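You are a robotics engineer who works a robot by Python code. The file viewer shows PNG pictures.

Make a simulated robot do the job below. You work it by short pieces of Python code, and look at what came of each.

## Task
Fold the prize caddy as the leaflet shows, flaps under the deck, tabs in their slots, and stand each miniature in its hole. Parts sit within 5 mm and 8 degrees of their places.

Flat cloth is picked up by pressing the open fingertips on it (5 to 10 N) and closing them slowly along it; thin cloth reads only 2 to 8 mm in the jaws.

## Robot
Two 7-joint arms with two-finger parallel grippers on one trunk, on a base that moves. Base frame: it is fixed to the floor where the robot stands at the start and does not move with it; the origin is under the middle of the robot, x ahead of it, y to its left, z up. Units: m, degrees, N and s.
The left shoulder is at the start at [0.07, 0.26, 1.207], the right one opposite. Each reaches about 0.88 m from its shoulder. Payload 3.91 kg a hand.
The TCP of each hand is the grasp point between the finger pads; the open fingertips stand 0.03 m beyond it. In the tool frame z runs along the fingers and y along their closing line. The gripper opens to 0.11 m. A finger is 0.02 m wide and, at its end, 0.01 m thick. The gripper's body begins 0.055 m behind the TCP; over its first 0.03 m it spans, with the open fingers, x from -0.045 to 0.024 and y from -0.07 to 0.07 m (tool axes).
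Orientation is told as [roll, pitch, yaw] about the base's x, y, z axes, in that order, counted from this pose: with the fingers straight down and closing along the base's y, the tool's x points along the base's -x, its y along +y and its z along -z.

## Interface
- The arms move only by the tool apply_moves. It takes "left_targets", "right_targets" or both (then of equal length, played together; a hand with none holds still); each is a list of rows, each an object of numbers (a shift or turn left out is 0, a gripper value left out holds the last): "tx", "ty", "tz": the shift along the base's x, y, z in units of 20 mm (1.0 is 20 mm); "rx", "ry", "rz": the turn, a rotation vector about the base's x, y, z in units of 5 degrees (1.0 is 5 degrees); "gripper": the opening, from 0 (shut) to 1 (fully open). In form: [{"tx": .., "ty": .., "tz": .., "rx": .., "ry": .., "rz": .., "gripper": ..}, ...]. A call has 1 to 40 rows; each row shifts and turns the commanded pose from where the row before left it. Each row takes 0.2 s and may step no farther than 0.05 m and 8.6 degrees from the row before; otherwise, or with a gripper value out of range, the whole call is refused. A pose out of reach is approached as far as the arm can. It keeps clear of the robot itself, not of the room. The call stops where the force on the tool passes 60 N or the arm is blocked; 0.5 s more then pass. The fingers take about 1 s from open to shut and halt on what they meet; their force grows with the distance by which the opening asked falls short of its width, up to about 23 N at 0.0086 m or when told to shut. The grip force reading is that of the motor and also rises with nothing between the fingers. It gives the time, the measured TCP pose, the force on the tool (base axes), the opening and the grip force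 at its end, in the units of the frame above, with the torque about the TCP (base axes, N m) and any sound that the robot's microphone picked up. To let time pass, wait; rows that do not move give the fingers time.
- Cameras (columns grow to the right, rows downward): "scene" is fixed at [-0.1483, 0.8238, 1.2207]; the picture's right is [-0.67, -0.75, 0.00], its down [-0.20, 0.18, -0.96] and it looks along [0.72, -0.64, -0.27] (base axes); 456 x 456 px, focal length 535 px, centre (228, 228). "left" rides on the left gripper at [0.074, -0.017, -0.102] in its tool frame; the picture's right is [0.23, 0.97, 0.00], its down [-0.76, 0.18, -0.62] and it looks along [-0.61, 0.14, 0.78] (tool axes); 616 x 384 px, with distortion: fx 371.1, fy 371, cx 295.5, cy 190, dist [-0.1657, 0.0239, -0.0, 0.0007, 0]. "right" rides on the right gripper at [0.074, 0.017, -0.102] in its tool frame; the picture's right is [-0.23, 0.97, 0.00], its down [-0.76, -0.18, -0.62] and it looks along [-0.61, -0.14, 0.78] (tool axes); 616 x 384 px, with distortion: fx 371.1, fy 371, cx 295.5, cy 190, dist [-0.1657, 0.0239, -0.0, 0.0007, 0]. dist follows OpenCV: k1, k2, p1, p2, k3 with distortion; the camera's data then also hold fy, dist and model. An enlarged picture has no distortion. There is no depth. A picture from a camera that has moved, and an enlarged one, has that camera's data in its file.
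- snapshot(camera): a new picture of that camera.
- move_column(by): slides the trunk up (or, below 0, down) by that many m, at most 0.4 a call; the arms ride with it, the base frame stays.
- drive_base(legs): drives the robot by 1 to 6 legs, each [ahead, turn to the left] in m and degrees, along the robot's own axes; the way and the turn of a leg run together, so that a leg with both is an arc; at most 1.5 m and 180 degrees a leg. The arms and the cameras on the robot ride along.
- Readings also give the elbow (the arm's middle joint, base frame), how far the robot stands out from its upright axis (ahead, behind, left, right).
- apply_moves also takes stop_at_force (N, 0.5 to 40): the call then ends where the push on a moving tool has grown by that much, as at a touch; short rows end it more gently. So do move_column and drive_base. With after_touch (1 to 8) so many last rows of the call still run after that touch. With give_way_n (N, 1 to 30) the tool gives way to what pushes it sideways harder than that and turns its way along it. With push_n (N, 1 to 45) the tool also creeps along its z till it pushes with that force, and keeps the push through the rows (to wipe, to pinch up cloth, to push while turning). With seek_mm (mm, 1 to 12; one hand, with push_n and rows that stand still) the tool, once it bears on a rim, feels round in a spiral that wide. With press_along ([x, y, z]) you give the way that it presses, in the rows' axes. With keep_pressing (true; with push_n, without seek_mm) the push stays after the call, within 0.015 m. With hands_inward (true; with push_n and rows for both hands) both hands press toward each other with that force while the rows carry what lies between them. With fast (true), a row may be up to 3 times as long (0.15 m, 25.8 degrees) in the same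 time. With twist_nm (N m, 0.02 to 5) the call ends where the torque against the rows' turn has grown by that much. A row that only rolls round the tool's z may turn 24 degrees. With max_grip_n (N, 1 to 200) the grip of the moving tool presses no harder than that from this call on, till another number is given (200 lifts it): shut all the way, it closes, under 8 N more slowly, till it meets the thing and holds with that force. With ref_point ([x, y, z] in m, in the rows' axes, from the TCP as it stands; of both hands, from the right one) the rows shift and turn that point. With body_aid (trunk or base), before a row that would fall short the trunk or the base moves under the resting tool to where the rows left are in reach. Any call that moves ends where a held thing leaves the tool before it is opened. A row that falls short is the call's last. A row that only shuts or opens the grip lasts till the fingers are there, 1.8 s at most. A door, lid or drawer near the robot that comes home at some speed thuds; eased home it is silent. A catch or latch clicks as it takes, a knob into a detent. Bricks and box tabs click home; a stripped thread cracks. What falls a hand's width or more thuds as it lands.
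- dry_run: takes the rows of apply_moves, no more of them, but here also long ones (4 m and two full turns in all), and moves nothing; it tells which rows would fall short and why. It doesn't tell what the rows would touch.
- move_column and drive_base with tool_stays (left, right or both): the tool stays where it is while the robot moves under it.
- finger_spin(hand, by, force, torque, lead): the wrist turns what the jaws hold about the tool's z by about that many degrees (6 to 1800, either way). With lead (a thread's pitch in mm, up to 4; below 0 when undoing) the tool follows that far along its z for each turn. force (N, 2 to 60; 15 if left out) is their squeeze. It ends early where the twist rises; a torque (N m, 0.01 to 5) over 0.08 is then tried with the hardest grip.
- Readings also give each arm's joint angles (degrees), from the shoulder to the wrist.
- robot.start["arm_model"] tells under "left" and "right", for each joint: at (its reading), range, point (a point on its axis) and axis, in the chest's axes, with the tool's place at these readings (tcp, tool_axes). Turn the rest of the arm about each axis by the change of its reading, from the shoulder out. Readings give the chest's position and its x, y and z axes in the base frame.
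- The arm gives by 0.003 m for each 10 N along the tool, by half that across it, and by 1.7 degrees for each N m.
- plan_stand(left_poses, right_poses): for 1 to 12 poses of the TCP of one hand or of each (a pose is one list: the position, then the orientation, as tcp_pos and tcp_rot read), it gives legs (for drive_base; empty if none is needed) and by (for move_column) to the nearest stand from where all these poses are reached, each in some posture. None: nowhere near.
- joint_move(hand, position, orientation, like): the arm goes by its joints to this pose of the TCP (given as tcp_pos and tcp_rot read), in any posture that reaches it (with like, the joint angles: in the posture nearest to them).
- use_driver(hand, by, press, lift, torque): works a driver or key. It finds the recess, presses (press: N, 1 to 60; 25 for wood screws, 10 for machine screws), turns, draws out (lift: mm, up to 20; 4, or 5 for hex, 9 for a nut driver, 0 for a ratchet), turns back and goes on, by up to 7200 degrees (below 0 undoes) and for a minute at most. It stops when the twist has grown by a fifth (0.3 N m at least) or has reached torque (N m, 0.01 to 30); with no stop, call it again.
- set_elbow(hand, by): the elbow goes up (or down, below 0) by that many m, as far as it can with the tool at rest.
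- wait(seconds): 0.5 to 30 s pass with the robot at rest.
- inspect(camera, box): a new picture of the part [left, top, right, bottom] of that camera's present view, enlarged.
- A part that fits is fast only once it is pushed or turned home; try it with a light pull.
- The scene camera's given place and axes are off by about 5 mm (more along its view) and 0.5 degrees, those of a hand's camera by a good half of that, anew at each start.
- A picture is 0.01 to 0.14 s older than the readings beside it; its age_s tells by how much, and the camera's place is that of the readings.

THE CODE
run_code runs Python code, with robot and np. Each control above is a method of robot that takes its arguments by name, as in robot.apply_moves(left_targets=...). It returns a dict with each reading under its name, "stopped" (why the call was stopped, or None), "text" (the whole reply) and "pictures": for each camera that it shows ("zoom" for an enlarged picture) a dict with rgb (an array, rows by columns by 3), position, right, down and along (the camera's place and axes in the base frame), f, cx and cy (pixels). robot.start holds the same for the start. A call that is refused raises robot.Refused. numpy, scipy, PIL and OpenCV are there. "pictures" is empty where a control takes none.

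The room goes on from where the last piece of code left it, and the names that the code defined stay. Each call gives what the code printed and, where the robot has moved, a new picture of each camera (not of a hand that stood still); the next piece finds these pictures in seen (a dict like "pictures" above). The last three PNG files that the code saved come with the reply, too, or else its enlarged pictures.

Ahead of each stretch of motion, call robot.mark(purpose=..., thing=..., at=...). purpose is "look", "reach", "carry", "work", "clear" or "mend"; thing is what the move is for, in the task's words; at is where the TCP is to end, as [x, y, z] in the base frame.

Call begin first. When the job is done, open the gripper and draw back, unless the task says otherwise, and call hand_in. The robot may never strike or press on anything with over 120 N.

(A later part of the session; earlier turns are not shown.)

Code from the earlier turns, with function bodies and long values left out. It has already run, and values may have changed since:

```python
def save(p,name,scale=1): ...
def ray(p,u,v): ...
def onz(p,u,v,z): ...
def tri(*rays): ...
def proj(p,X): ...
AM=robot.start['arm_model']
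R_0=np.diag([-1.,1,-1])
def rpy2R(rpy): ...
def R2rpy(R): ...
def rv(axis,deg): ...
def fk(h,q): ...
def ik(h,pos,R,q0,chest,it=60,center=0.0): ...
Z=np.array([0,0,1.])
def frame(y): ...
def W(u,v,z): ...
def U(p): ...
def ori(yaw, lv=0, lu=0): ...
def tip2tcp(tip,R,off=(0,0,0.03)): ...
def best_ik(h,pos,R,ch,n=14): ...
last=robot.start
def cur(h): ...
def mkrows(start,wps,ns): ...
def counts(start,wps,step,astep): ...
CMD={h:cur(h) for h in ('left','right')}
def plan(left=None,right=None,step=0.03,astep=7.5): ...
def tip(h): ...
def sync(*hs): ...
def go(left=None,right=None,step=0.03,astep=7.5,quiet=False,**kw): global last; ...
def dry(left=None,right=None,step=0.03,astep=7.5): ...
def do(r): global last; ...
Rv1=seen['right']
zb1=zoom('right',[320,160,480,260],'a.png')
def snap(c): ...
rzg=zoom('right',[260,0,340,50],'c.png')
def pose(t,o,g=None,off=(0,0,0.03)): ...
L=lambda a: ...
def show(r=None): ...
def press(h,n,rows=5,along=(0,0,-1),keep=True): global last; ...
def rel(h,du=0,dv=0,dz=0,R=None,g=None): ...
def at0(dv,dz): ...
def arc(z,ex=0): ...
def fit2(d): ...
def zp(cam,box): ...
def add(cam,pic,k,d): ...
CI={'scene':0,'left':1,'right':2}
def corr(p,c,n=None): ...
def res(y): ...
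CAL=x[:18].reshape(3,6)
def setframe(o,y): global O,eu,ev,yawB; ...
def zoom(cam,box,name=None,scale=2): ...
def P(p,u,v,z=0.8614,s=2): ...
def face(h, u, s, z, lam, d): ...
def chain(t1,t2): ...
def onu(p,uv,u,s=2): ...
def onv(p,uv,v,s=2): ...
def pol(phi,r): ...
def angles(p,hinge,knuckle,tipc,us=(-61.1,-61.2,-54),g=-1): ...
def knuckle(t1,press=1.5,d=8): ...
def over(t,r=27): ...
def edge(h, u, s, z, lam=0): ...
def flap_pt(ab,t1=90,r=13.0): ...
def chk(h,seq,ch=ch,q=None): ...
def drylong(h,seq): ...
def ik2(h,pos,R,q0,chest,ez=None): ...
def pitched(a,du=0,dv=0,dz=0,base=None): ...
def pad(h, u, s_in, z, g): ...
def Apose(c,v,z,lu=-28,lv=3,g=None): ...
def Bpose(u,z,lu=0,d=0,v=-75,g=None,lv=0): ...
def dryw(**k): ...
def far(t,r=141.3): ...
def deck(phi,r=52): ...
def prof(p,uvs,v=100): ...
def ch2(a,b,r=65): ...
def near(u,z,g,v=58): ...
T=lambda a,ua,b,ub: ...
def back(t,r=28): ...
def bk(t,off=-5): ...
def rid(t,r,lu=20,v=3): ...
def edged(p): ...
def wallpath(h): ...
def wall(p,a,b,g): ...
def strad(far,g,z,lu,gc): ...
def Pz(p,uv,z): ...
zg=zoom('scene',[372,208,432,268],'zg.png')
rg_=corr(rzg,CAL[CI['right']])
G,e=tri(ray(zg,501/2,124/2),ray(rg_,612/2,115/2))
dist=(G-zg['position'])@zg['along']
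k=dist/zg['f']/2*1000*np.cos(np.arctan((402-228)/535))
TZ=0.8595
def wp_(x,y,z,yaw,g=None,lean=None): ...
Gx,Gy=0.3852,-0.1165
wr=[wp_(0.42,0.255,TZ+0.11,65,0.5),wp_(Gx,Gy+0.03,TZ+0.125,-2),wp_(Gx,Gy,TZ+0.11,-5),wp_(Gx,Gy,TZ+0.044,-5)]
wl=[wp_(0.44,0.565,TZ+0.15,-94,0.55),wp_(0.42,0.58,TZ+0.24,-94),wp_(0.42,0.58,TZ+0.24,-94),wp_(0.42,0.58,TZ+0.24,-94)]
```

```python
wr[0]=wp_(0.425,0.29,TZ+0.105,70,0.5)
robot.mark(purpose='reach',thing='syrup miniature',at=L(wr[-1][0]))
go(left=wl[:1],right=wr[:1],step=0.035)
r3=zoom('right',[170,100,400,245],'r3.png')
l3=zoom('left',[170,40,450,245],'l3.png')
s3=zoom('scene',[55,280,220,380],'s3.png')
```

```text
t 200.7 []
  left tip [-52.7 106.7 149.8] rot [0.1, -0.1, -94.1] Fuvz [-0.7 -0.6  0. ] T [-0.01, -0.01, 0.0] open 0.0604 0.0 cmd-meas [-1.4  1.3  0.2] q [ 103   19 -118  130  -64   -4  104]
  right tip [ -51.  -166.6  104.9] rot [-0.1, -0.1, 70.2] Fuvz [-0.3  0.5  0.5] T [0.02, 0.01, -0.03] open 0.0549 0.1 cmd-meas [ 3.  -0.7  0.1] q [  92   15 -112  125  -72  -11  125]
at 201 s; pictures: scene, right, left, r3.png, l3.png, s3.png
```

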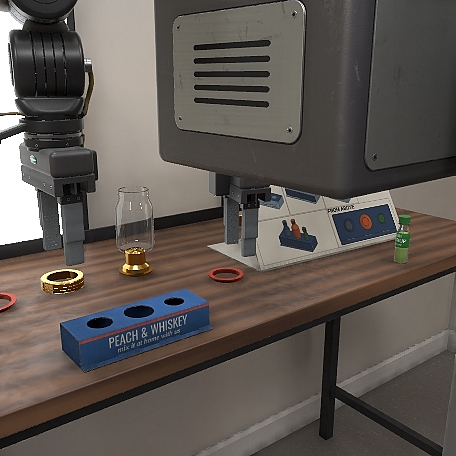

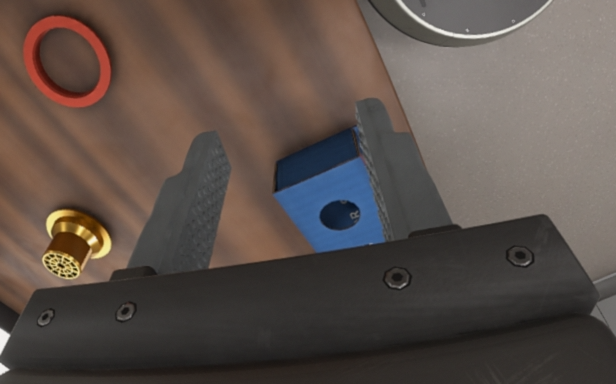

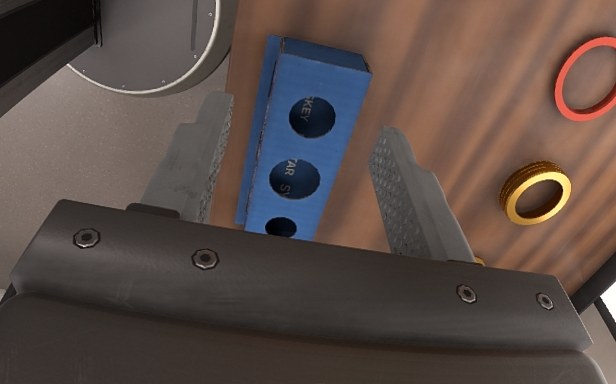

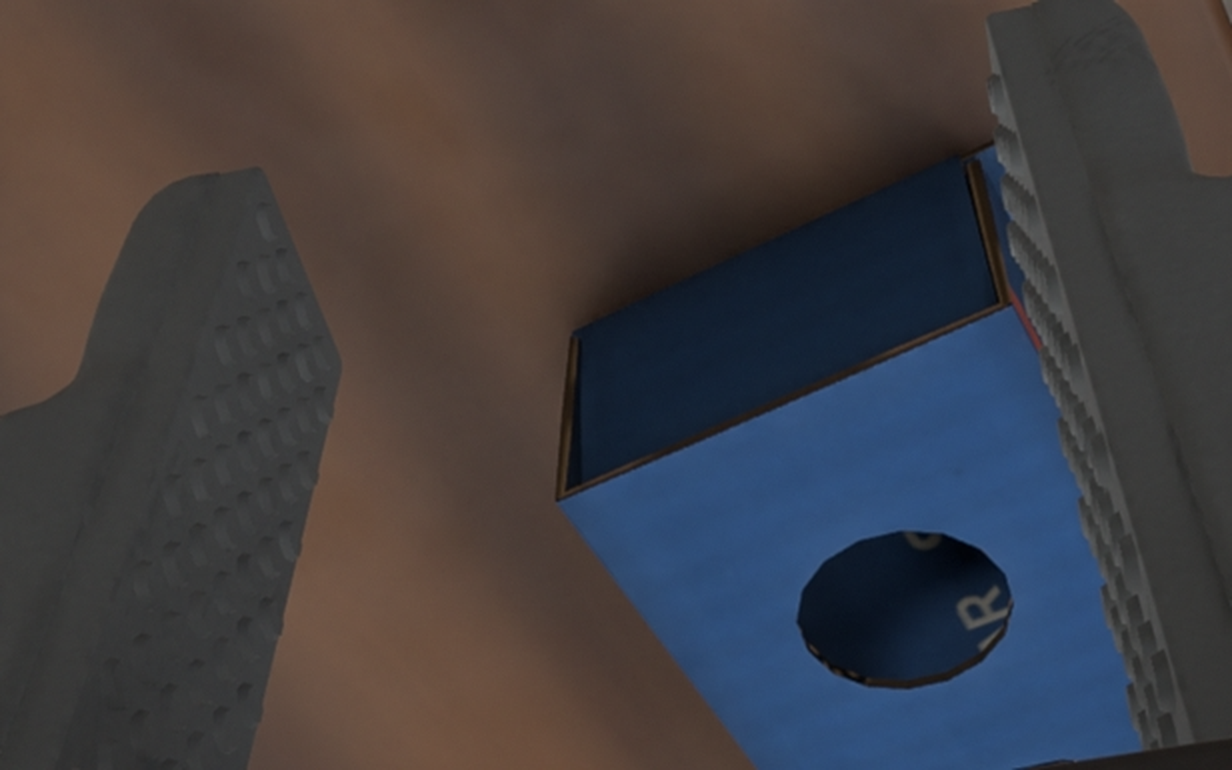

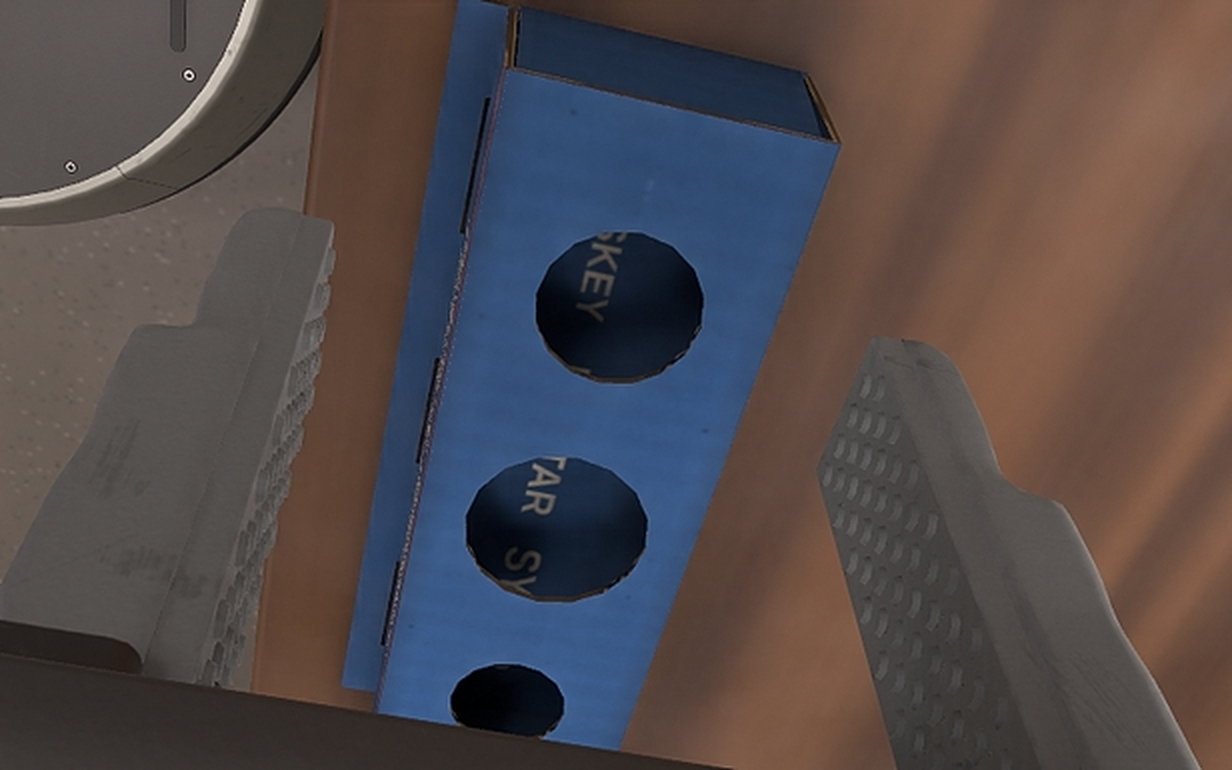

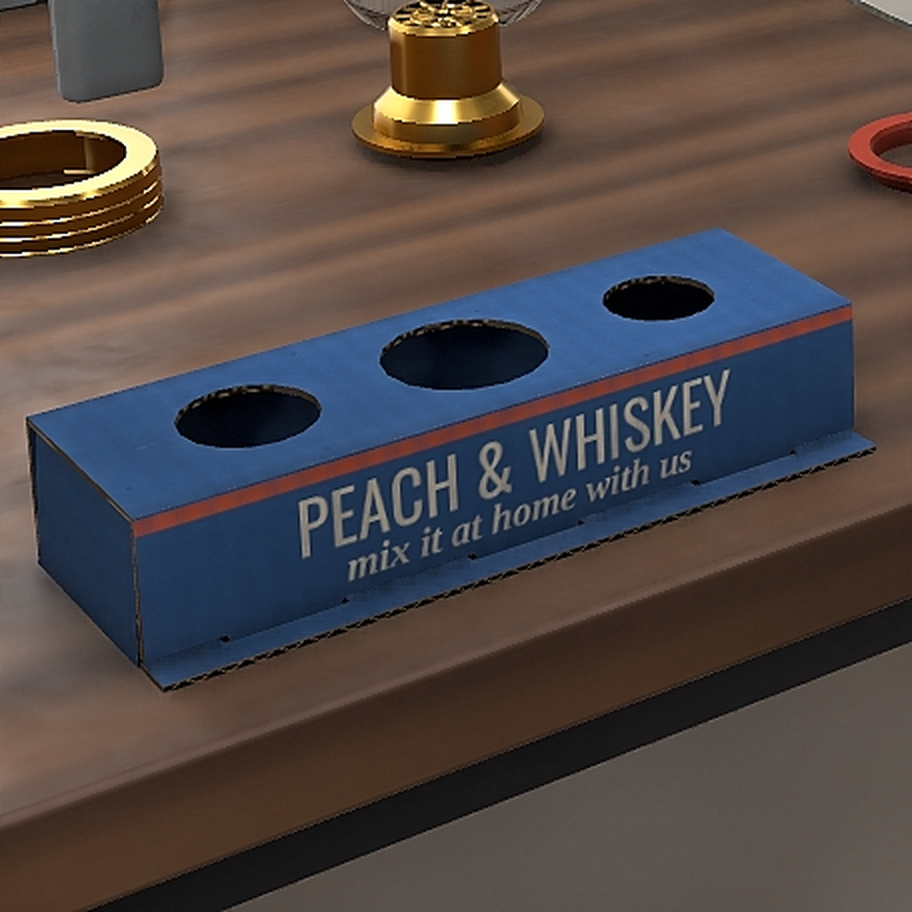

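```python
def circ(p,uvs,z):
    q=np.array([P(p,a,b,TZ+z/1000)[:2] for a,b in uvs]); A=np.c_[2*q,np.ones(len(q))]; s=np.linalg.lstsq(A,(q**2).sum(1),rcond=None)[0]
    return np.r_[s[:2],TZ+z/1000],2000*np.sqrt(s[2]+s[0]**2+s[1]**2)
for n,p,uvs in (('S scene',s3,[(602,300),(715,298),(658,276),(658,321)]),('N scene',s3,[(380,356),(550,353),(465,319),(465,390)]),('W scene',s3,[(175,420),(322,411),(250,384),(245,447)]),
  ('S right',r3,[(797,620),(1013,600),(910,530),(900,689)]),('S left',l3,[(450,700),(565,705),(505,663),(510,740)]),('N left',l3,[(466,527),(648,532),(555,456),(558,603)]),('W left',l3,[(536,308),(704,303),(620,231),(620,384)])):
    c,dm=circ(p,uvs,39.6); print(n,U(c),round(dm,1))
r4=zoom('right',[268,120,368,200],'r4.png')
print(U(np.array(r4['position'])))
```

```text
S scene [-29.4 -59.4  39.6] 29.9
N scene [-29.8  -1.7  39.6] 43.1
W scene [-29.7  57.2  39.6] 35.1
S right [-29.  -56.5  39.6] 30.2
S left [-31.3 -59.3  39.6] 28.9
N left [-31.3  -2.5  39.6] 42.8
W left [-31.7  56.5  39.6] 34.8
[ -87.1 -232.2  237.5]
at 201 s; pictures: r4.png
```

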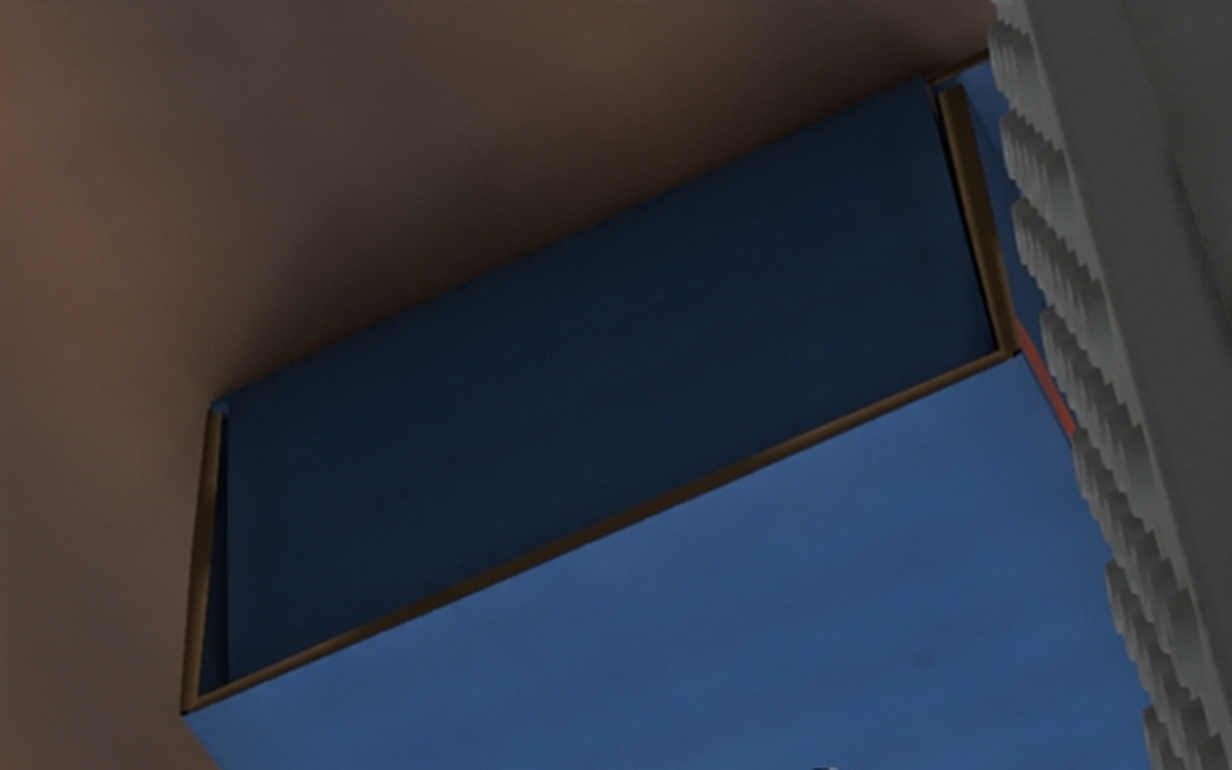

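```python
go(left=wl[1:3],right=wr[1:3],step=0.04)
r3=zoom('right',[170,20,450,195],'r3.png')
zg=zoom('scene',[360,180,450,270],'zg.png')
print(tip('right'))
```

```text
t 203.5 []
  left tip [-75.2 119.6 239.6] rot [0.1, -0.1, -94.1] Fuvz [ 0.9 -0.   0.2] T [0.0, -0.01, 0.0] open 0.0604 0.0 cmd-meas [-0.   1.8  0.4] q [ 116   23 -111  139  -65    8  111]
  right tip [ -55.9 -577.3  107.5] rot [0.3, 0.2, -4.7] Fuvz [ 0.1 -0.5  0.2] T [-0.01, -0.05, -0.02] open 0.0549 0.0 cmd-meas [-0.8  1.8  2.5] q [  99   80 -118  112  -71   -5  123]
[ 0.3858 -0.1182  0.967 ]
at 203 s; pictures: scene, right, left, r3.png, zg.png
```

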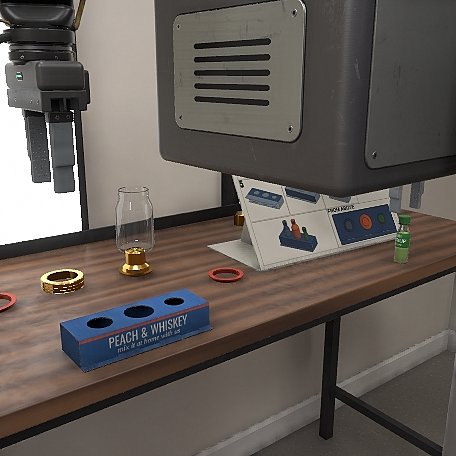

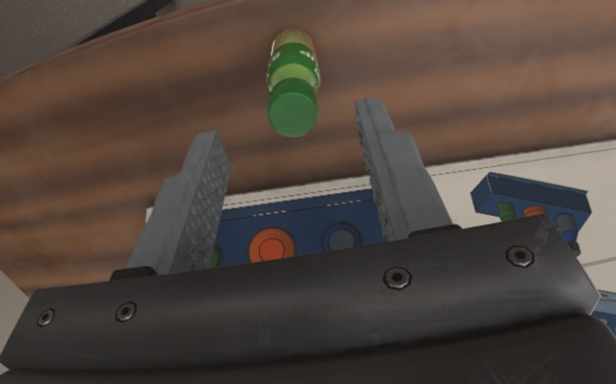

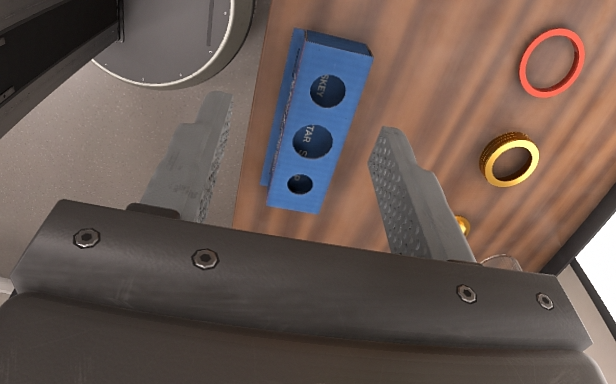

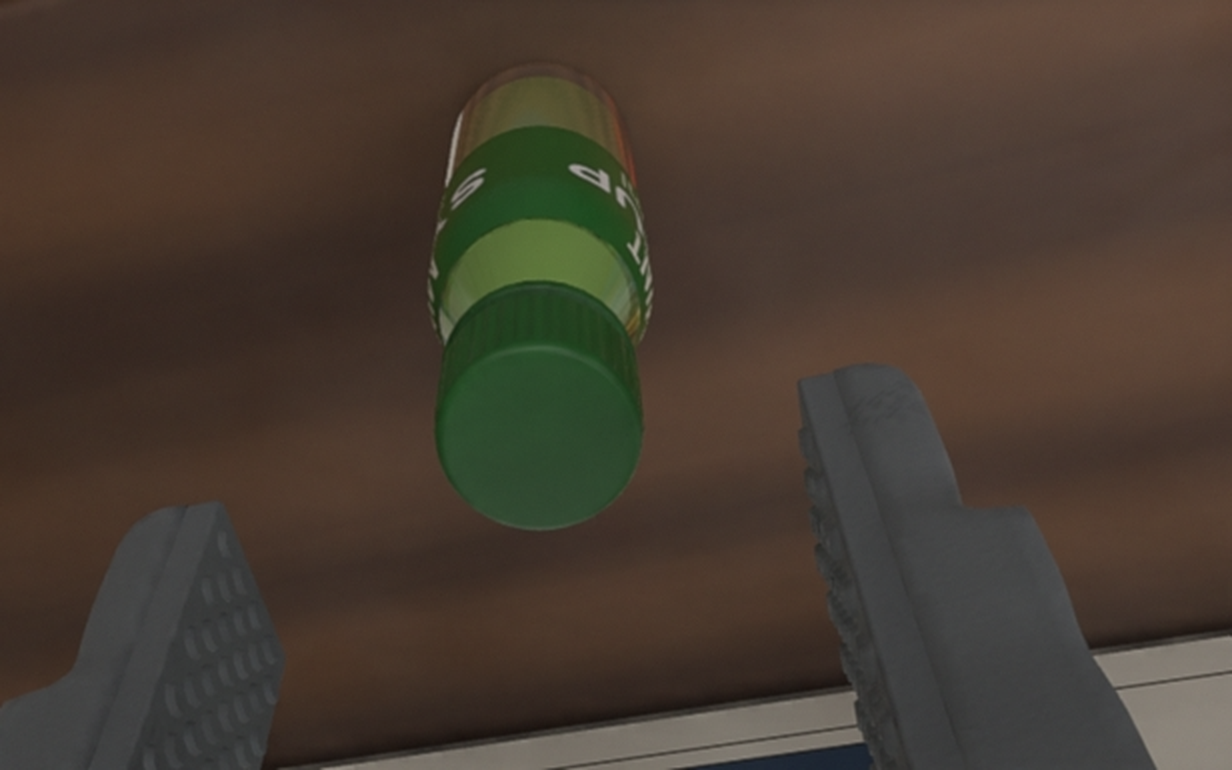

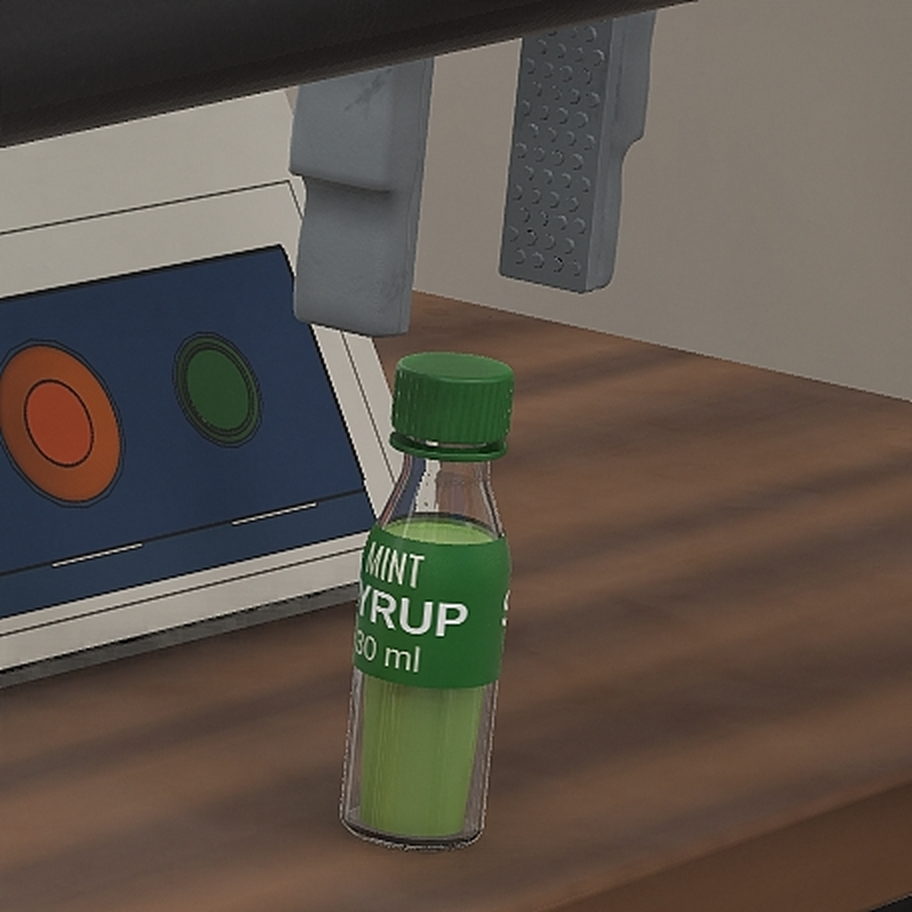

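```python
c,dm=circ(r3,[(438,432),(643,432),(541,341),(541,530)],94.5); print(c,dm,c-tip('right'))
Gx,Gy=c[:2]
if np.linalg.norm((c-tip('right'))[:2])<0.005:
    off=CMD['right'][0]-cur('right')[0]
    w=wp_(Gx+off[0]*0.7,Gy+off[1]*0.7,TZ+0.044,-5,0.4)
    go(right=[w],step=0.022)
    print(tip('right'))
    r3=zoom('right',[170,60,450,250],'r3.png')
```

```text
[ 0.3856 -0.117   0.954 ] 21.568502151107182 [-0.0002  0.0012 -0.013 ]
t 204.8 []
  left tip [-75.6 119.5 239.7] rot [0.1, -0.1, -94.1] Fuvz [0.3 0.2 0.1] T [-0.01, 0.0, 0.03] open 0.0604 0.0 cmd-meas [0.4 1.9 0.3] q [ 116   23 -111  139  -65    8  111]
  right tip [ -56.2 -573.9   42.2] rot [0.3, 0.2, -4.7] Fuvz [ 0.6 -0.7  1.2] T [0.0, -0.02, 0.03] open 0.044 0.1 cmd-meas [-0.8 -0.8  1.8] q [  88   76 -121  107  -59   -9  120]
[ 0.3858 -0.1148  0.9017]
at 205 s; pictures: scene, right, r3.png
```

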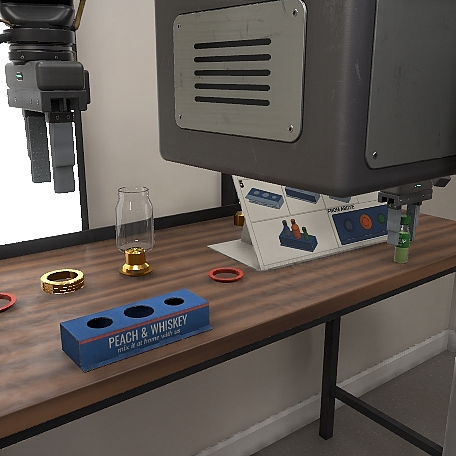

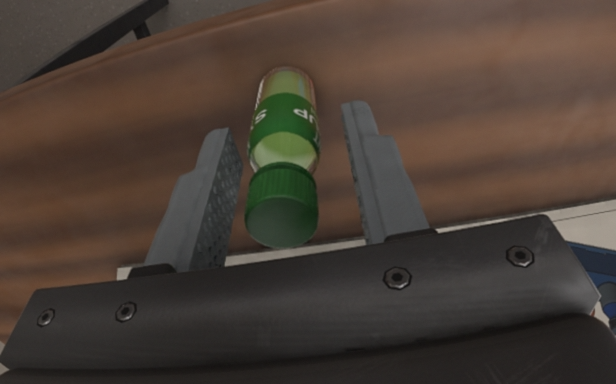

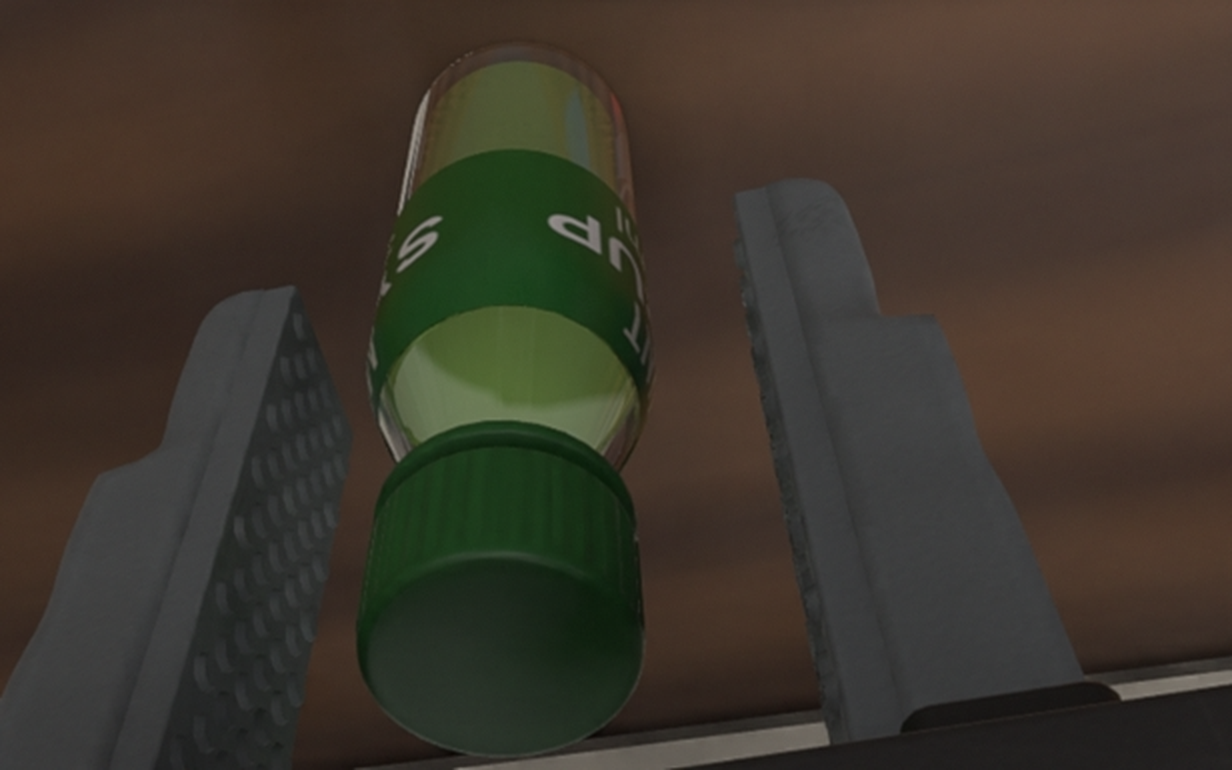

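```python
go(right=[rel('right',dv=-1.4,g=0.0),rel('right',dv=-1.4,g=0.0)],max_grip_n=15)
r3=zoom('right',[170,60,450,250],'r3.png')
```

```text
t 205.6 []
  left tip [-75.7 120.5 240.6] rot [0.1, -0.1, -94.1] Fuvz [ 0.3 -0.8  0.3] T [0.0, -0.02, -0.04] open 0.0604 0.1 cmd-meas [ 0.4  0.9 -0.6] q [ 116   23 -111  139  -65    8  111]
  right tip [ -58.1 -574.    43. ] rot [0.3, 0.1, -4.5] Fuvz [1.1 0.4 0.8] T [0.0, 0.0, 0.01] open 0.0264 1.6 cmd-meas [ 1.2 -2.1  1. ] q [  88   77 -121  107  -59   -9  120]
at 206 s; pictures: scene, right, r3.png
```

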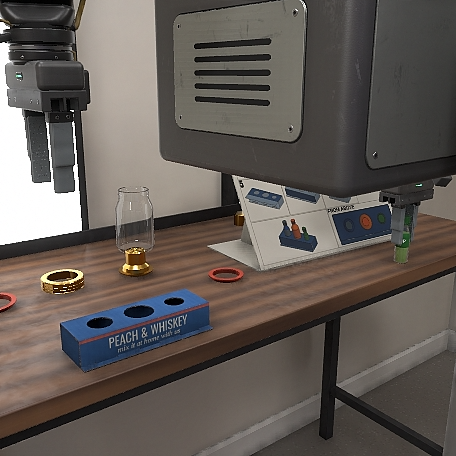

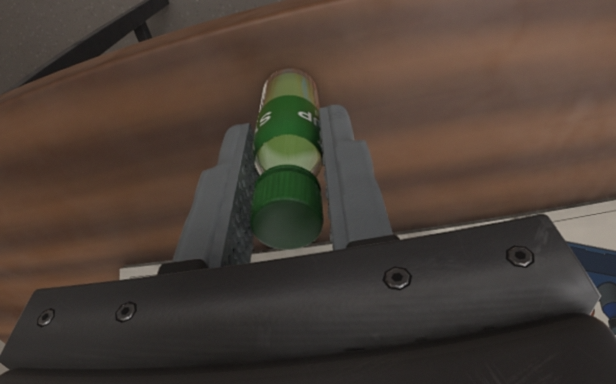

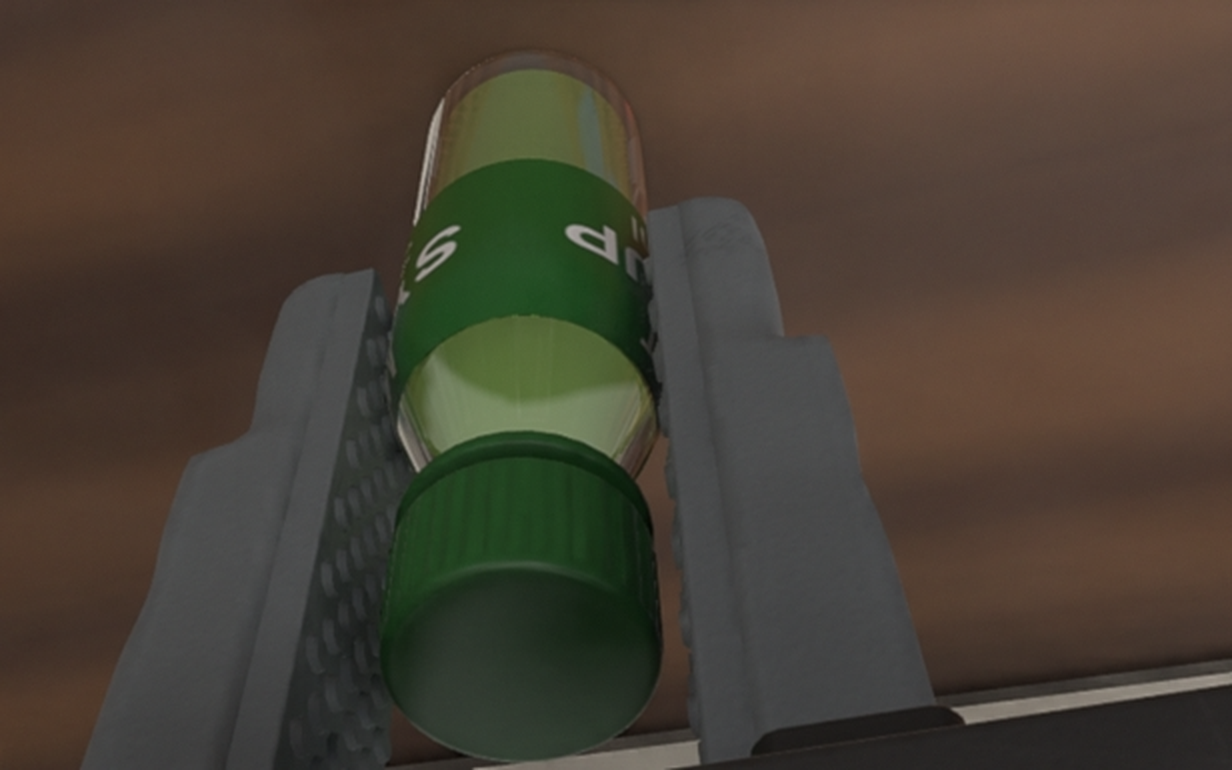

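```python
tgt=pose((-30,-60,91),(90,0,0))
robot.mark(purpose='carry',thing='syrup miniature',at=L(pose((-30,-60,45),(90,0,0))[0]))
go(right=[rel('right'),rel('right',dz=8),rel('right',dz=35,dv=10)],step=0.03)
if last['right_grip_force']>8 and last['right_opening']>0.02:
    go(right=[wp_(0.39,-0.05,TZ+0.105,5),wp_(0.44,0.345,TZ+0.108,78),tgt],step=0.035)
    r3=zoom('right',[170,20,450,195],'r3.png')
    s3=zoom('scene',[140,250,210,320],'s3.png')
    l3=zoom('left',[240,140,360,240],'l3.png')
```

```text
t 206.7 []
  left tip [-75.9 120.9 240.5] rot [0.1, -0.1, -94.1] Fuvz [-0.8  0.6  0. ] T [0.0, -0.01, 0.04] open 0.0604 0.0 cmd-meas [ 0.7  0.6 -0.5] q [ 116   23 -111  139  -65    8  111]
  right tip [ -59.8 -564.    78.5] rot [0.3, 0.1, -4.5] Fuvz [-0.9  0.5 -0.3] T [-0.02, 0.0, -0.01] open 0.0259 13.6 cmd-meas [ 2.9 -2.1  0.5] q [  93   79 -118  112  -66   -8  124]
t 210.4 []
  left tip [-75.6 120.2 240.6] rot [0.1, -0.1, -94.1] Fuvz [-0.5  0.3  0. ] T [-0.02, 0.01, 0.0] open 0.0604 0.0 cmd-meas [ 0.4  1.2 -0.6] q [ 116   23 -111  139  -65    8  111]
  right tip [-33.3 -60.5  90.2] rot [0.0, -0.3, 85.5] Fuvz [-0.6 -0.2  0. ] T [0.01, 0.02, -0.01] open 0.0259 13.0 cmd-meas [3.3 0.6 0.8] q [  92   -1 -114  107  -66   -5  109]
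at 210 s; pictures: scene, right, r3.png, s3.png, l3.png
```

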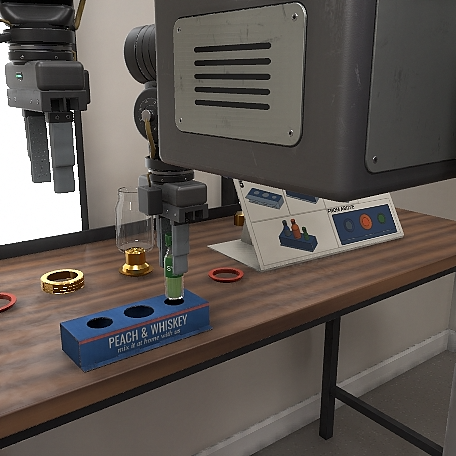

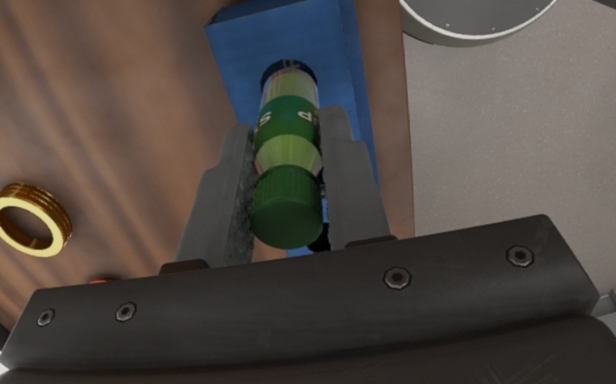

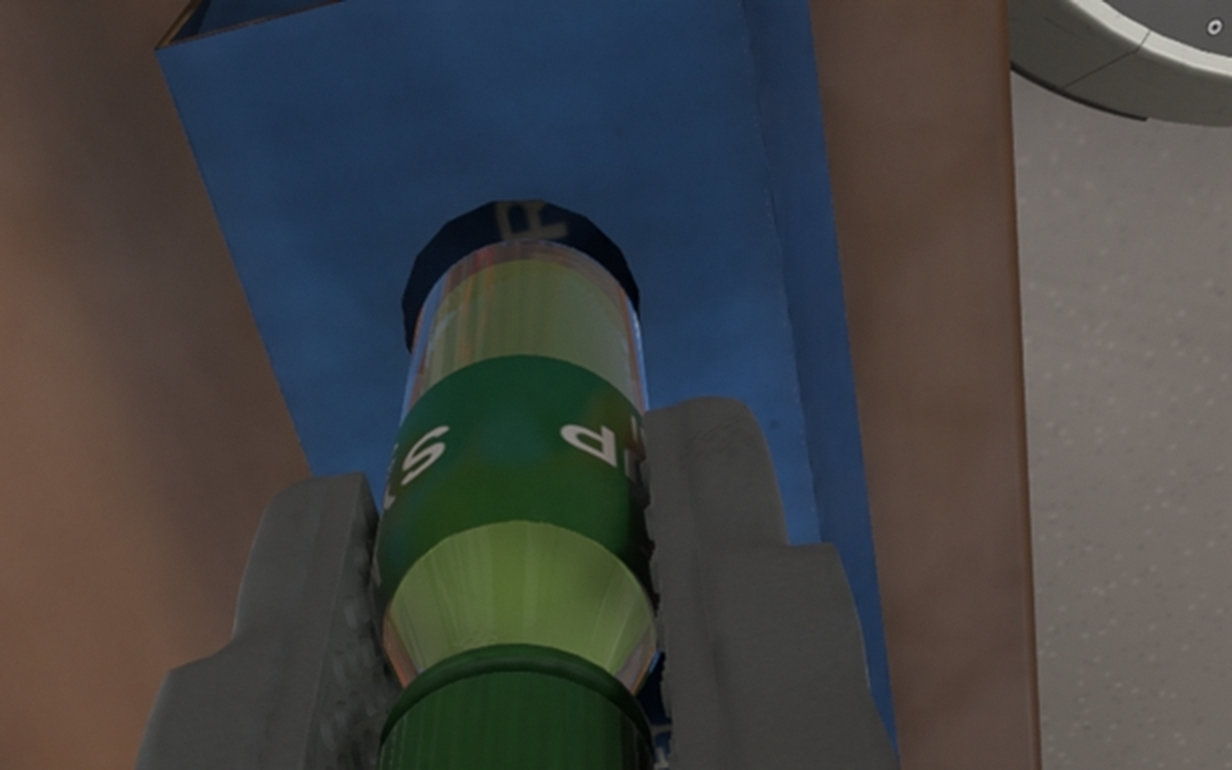

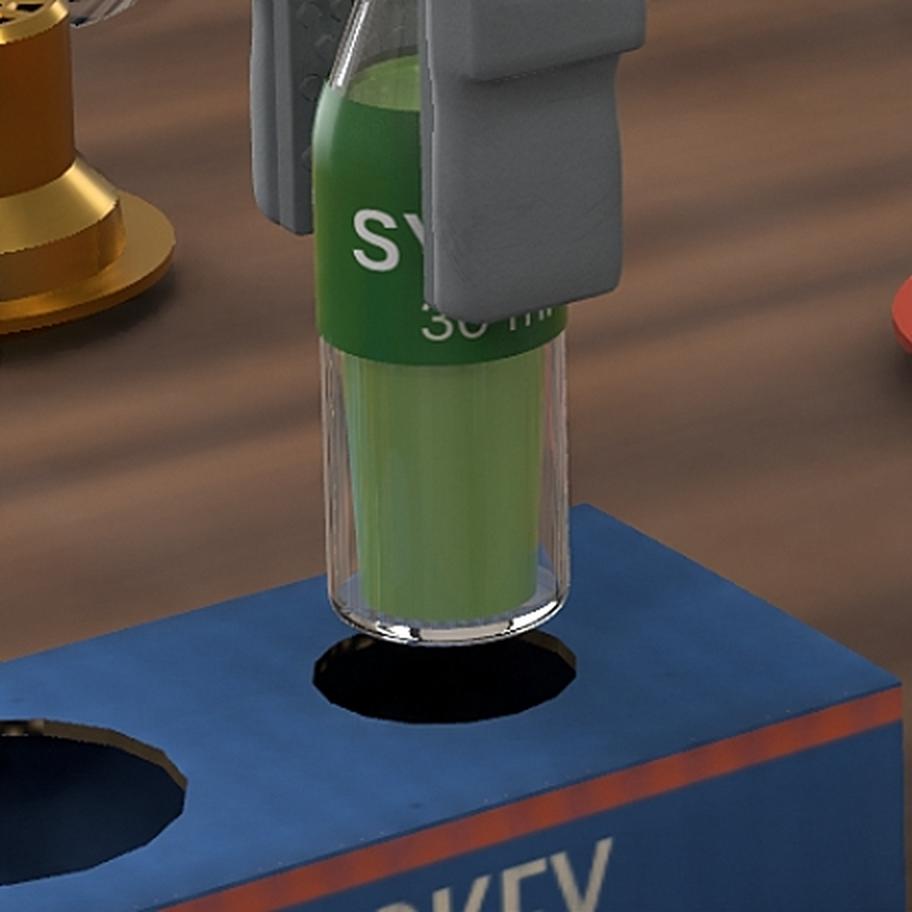

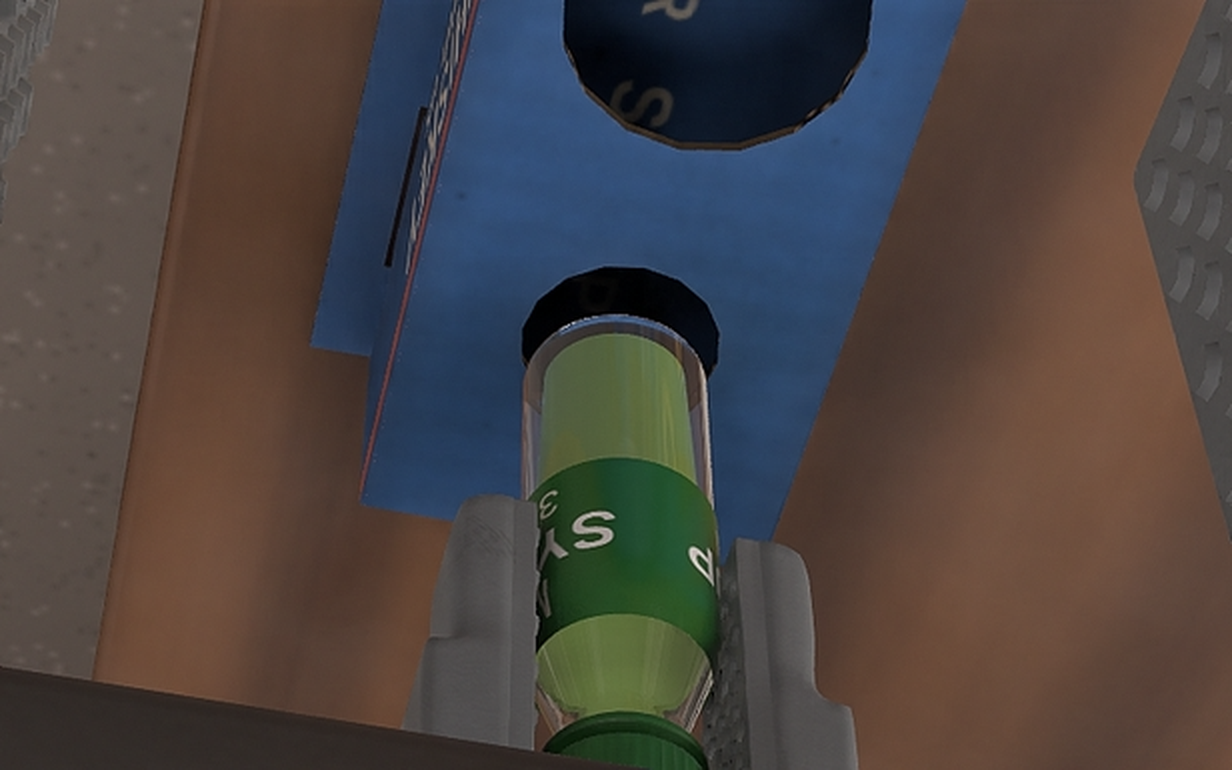

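```python
go(right=[rel('right',dz=-7)],step=0.004)
r3=zoom('right',[170,20,450,195],'r3.png')
s3=zoom('scene',[140,250,210,320],'s3.png')
```

```text
t 211.2 []
  left tip [-75.4 120.4 240.5] rot [0.1, -0.1, -94.1] Fuvz [ 0.2 -0.6 -0.5] T [0.0, 0.01, -0.04] open 0.0604 0.1 cmd-meas [ 0.1  1.  -0.5] q [ 116   23 -111  139  -65    8  111]
  right tip [-31.7 -59.3  82.9] rot [0.0, -0.3, 85.4] Fuvz [-0.6  0.1 -0.2] T [-0.01, 0.01, -0.02] open 0.0259 13.2 cmd-meas [ 1.7 -0.6  1.1] q [  91   -1 -114  106  -66   -5  108]
at 211 s; pictures: scene, right, r3.png, s3.png
```

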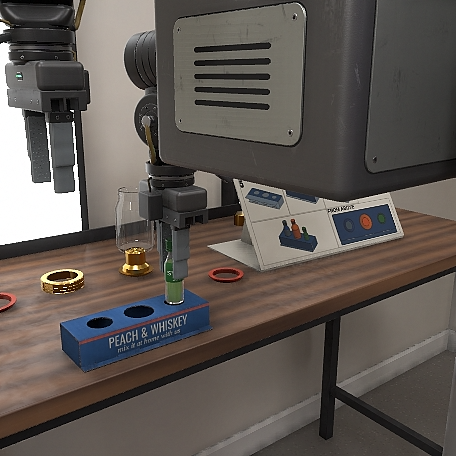

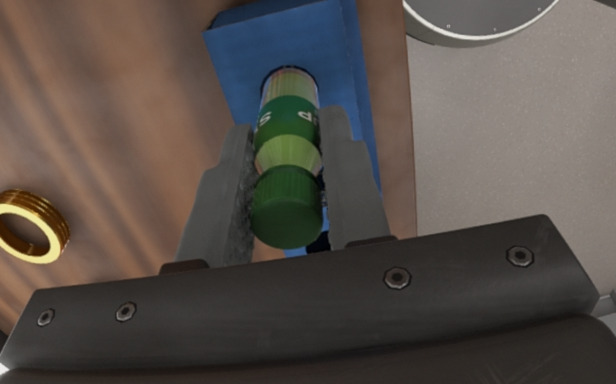

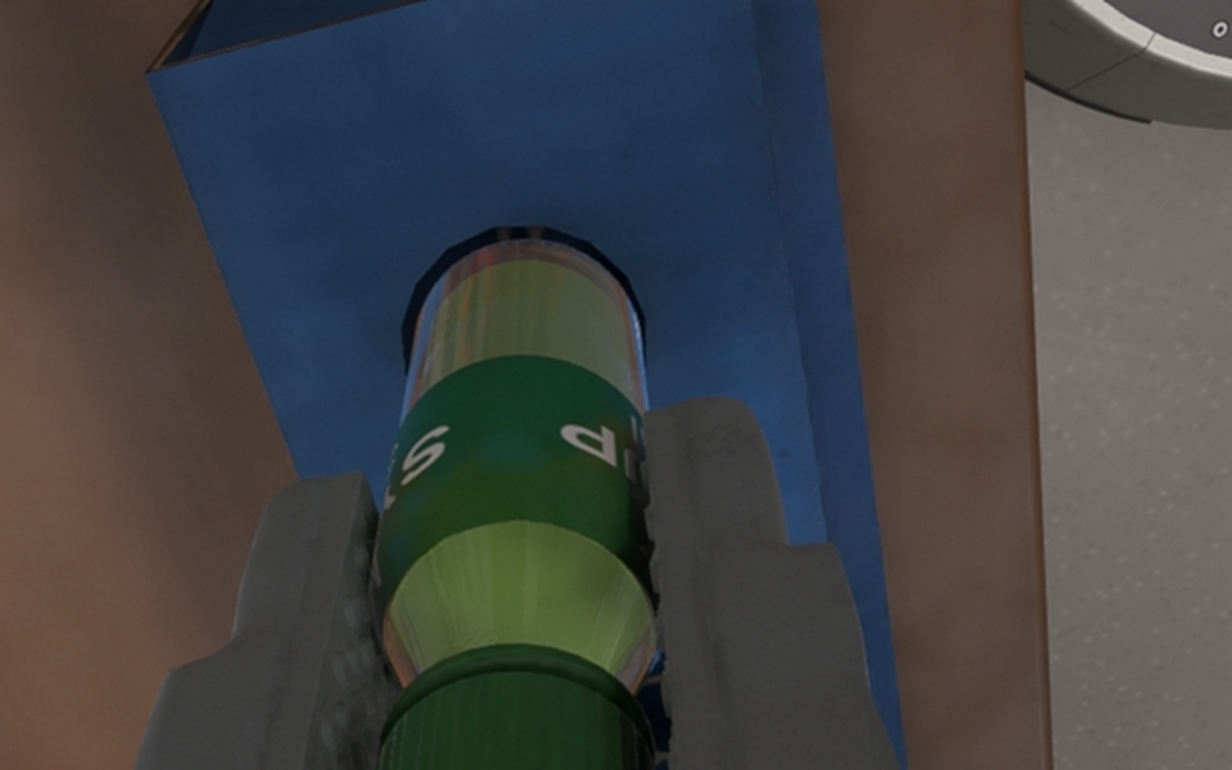

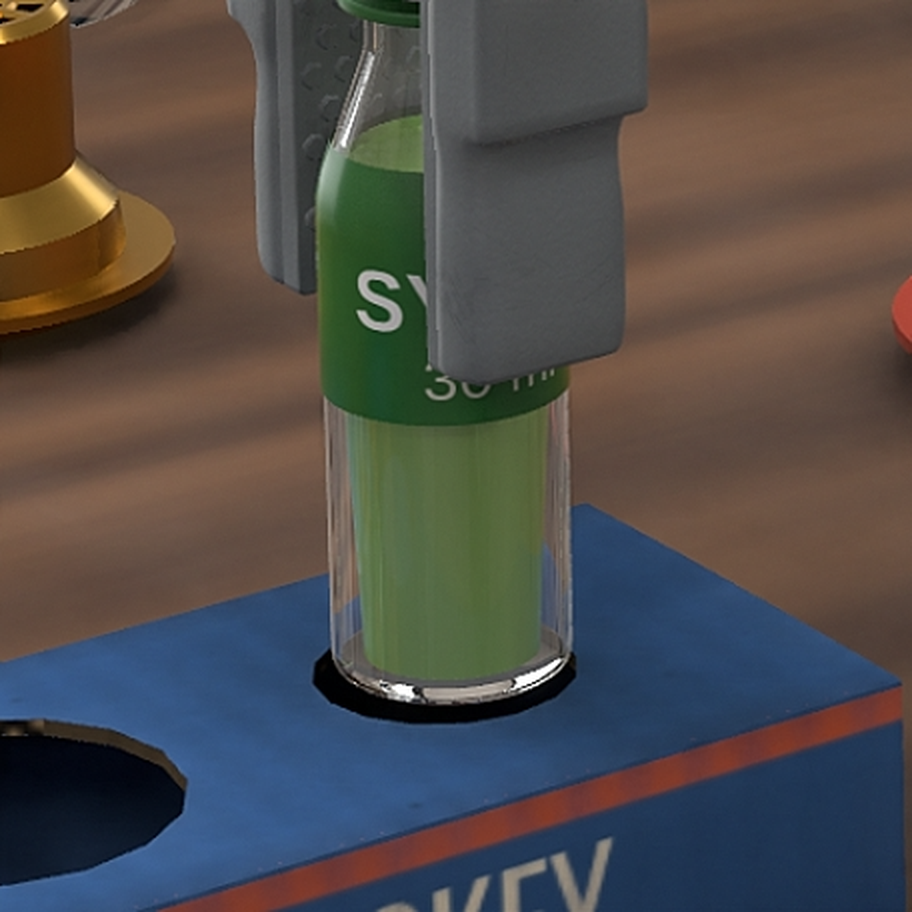

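```python
go(right=[rel('right',dz=-6,du=0.3,dv=0.5),rel('right',dz=-35,du=0.3,dv=0.5),rel('right',dz=-38,du=0.3,dv=0.5),rel('right',dz=-40,du=0.3,dv=0.5),rel('right',dz=-42,du=0.3,dv=0.5)],step=0.006,stop_at_force=3)
s3=zoom('scene',[140,250,210,320],'s3.png')
```

```text
t 213.9 ["stopped in row 10 (right hand): the force on the tool changed by as much as was asked; the commanded pose now lies on the row's line, as far along as the tool got"]
  left tip [-75.4 120.6 240.3] rot [0.1, -0.1, -94.1] Fuvz [0.2 0.6 0.1] T [0.01, -0.01, -0.02] open 0.0604 0.1 cmd-meas [ 0.1  0.8 -0.3] q [ 116   23 -111  139  -65    8  111]
  right tip [-30.8 -59.2  44. ] rot [0.2, -0.2, 85.9] Fuvz [-1.3 -0.2  0.4] T [-0.01, -0.03, -0.04] open 0.0259 13.3 cmd-meas [0. 0. 0.] q [  87   -2 -117  102  -64   -8  104]
at 214 s; pictures: scene, right, s3.png
```

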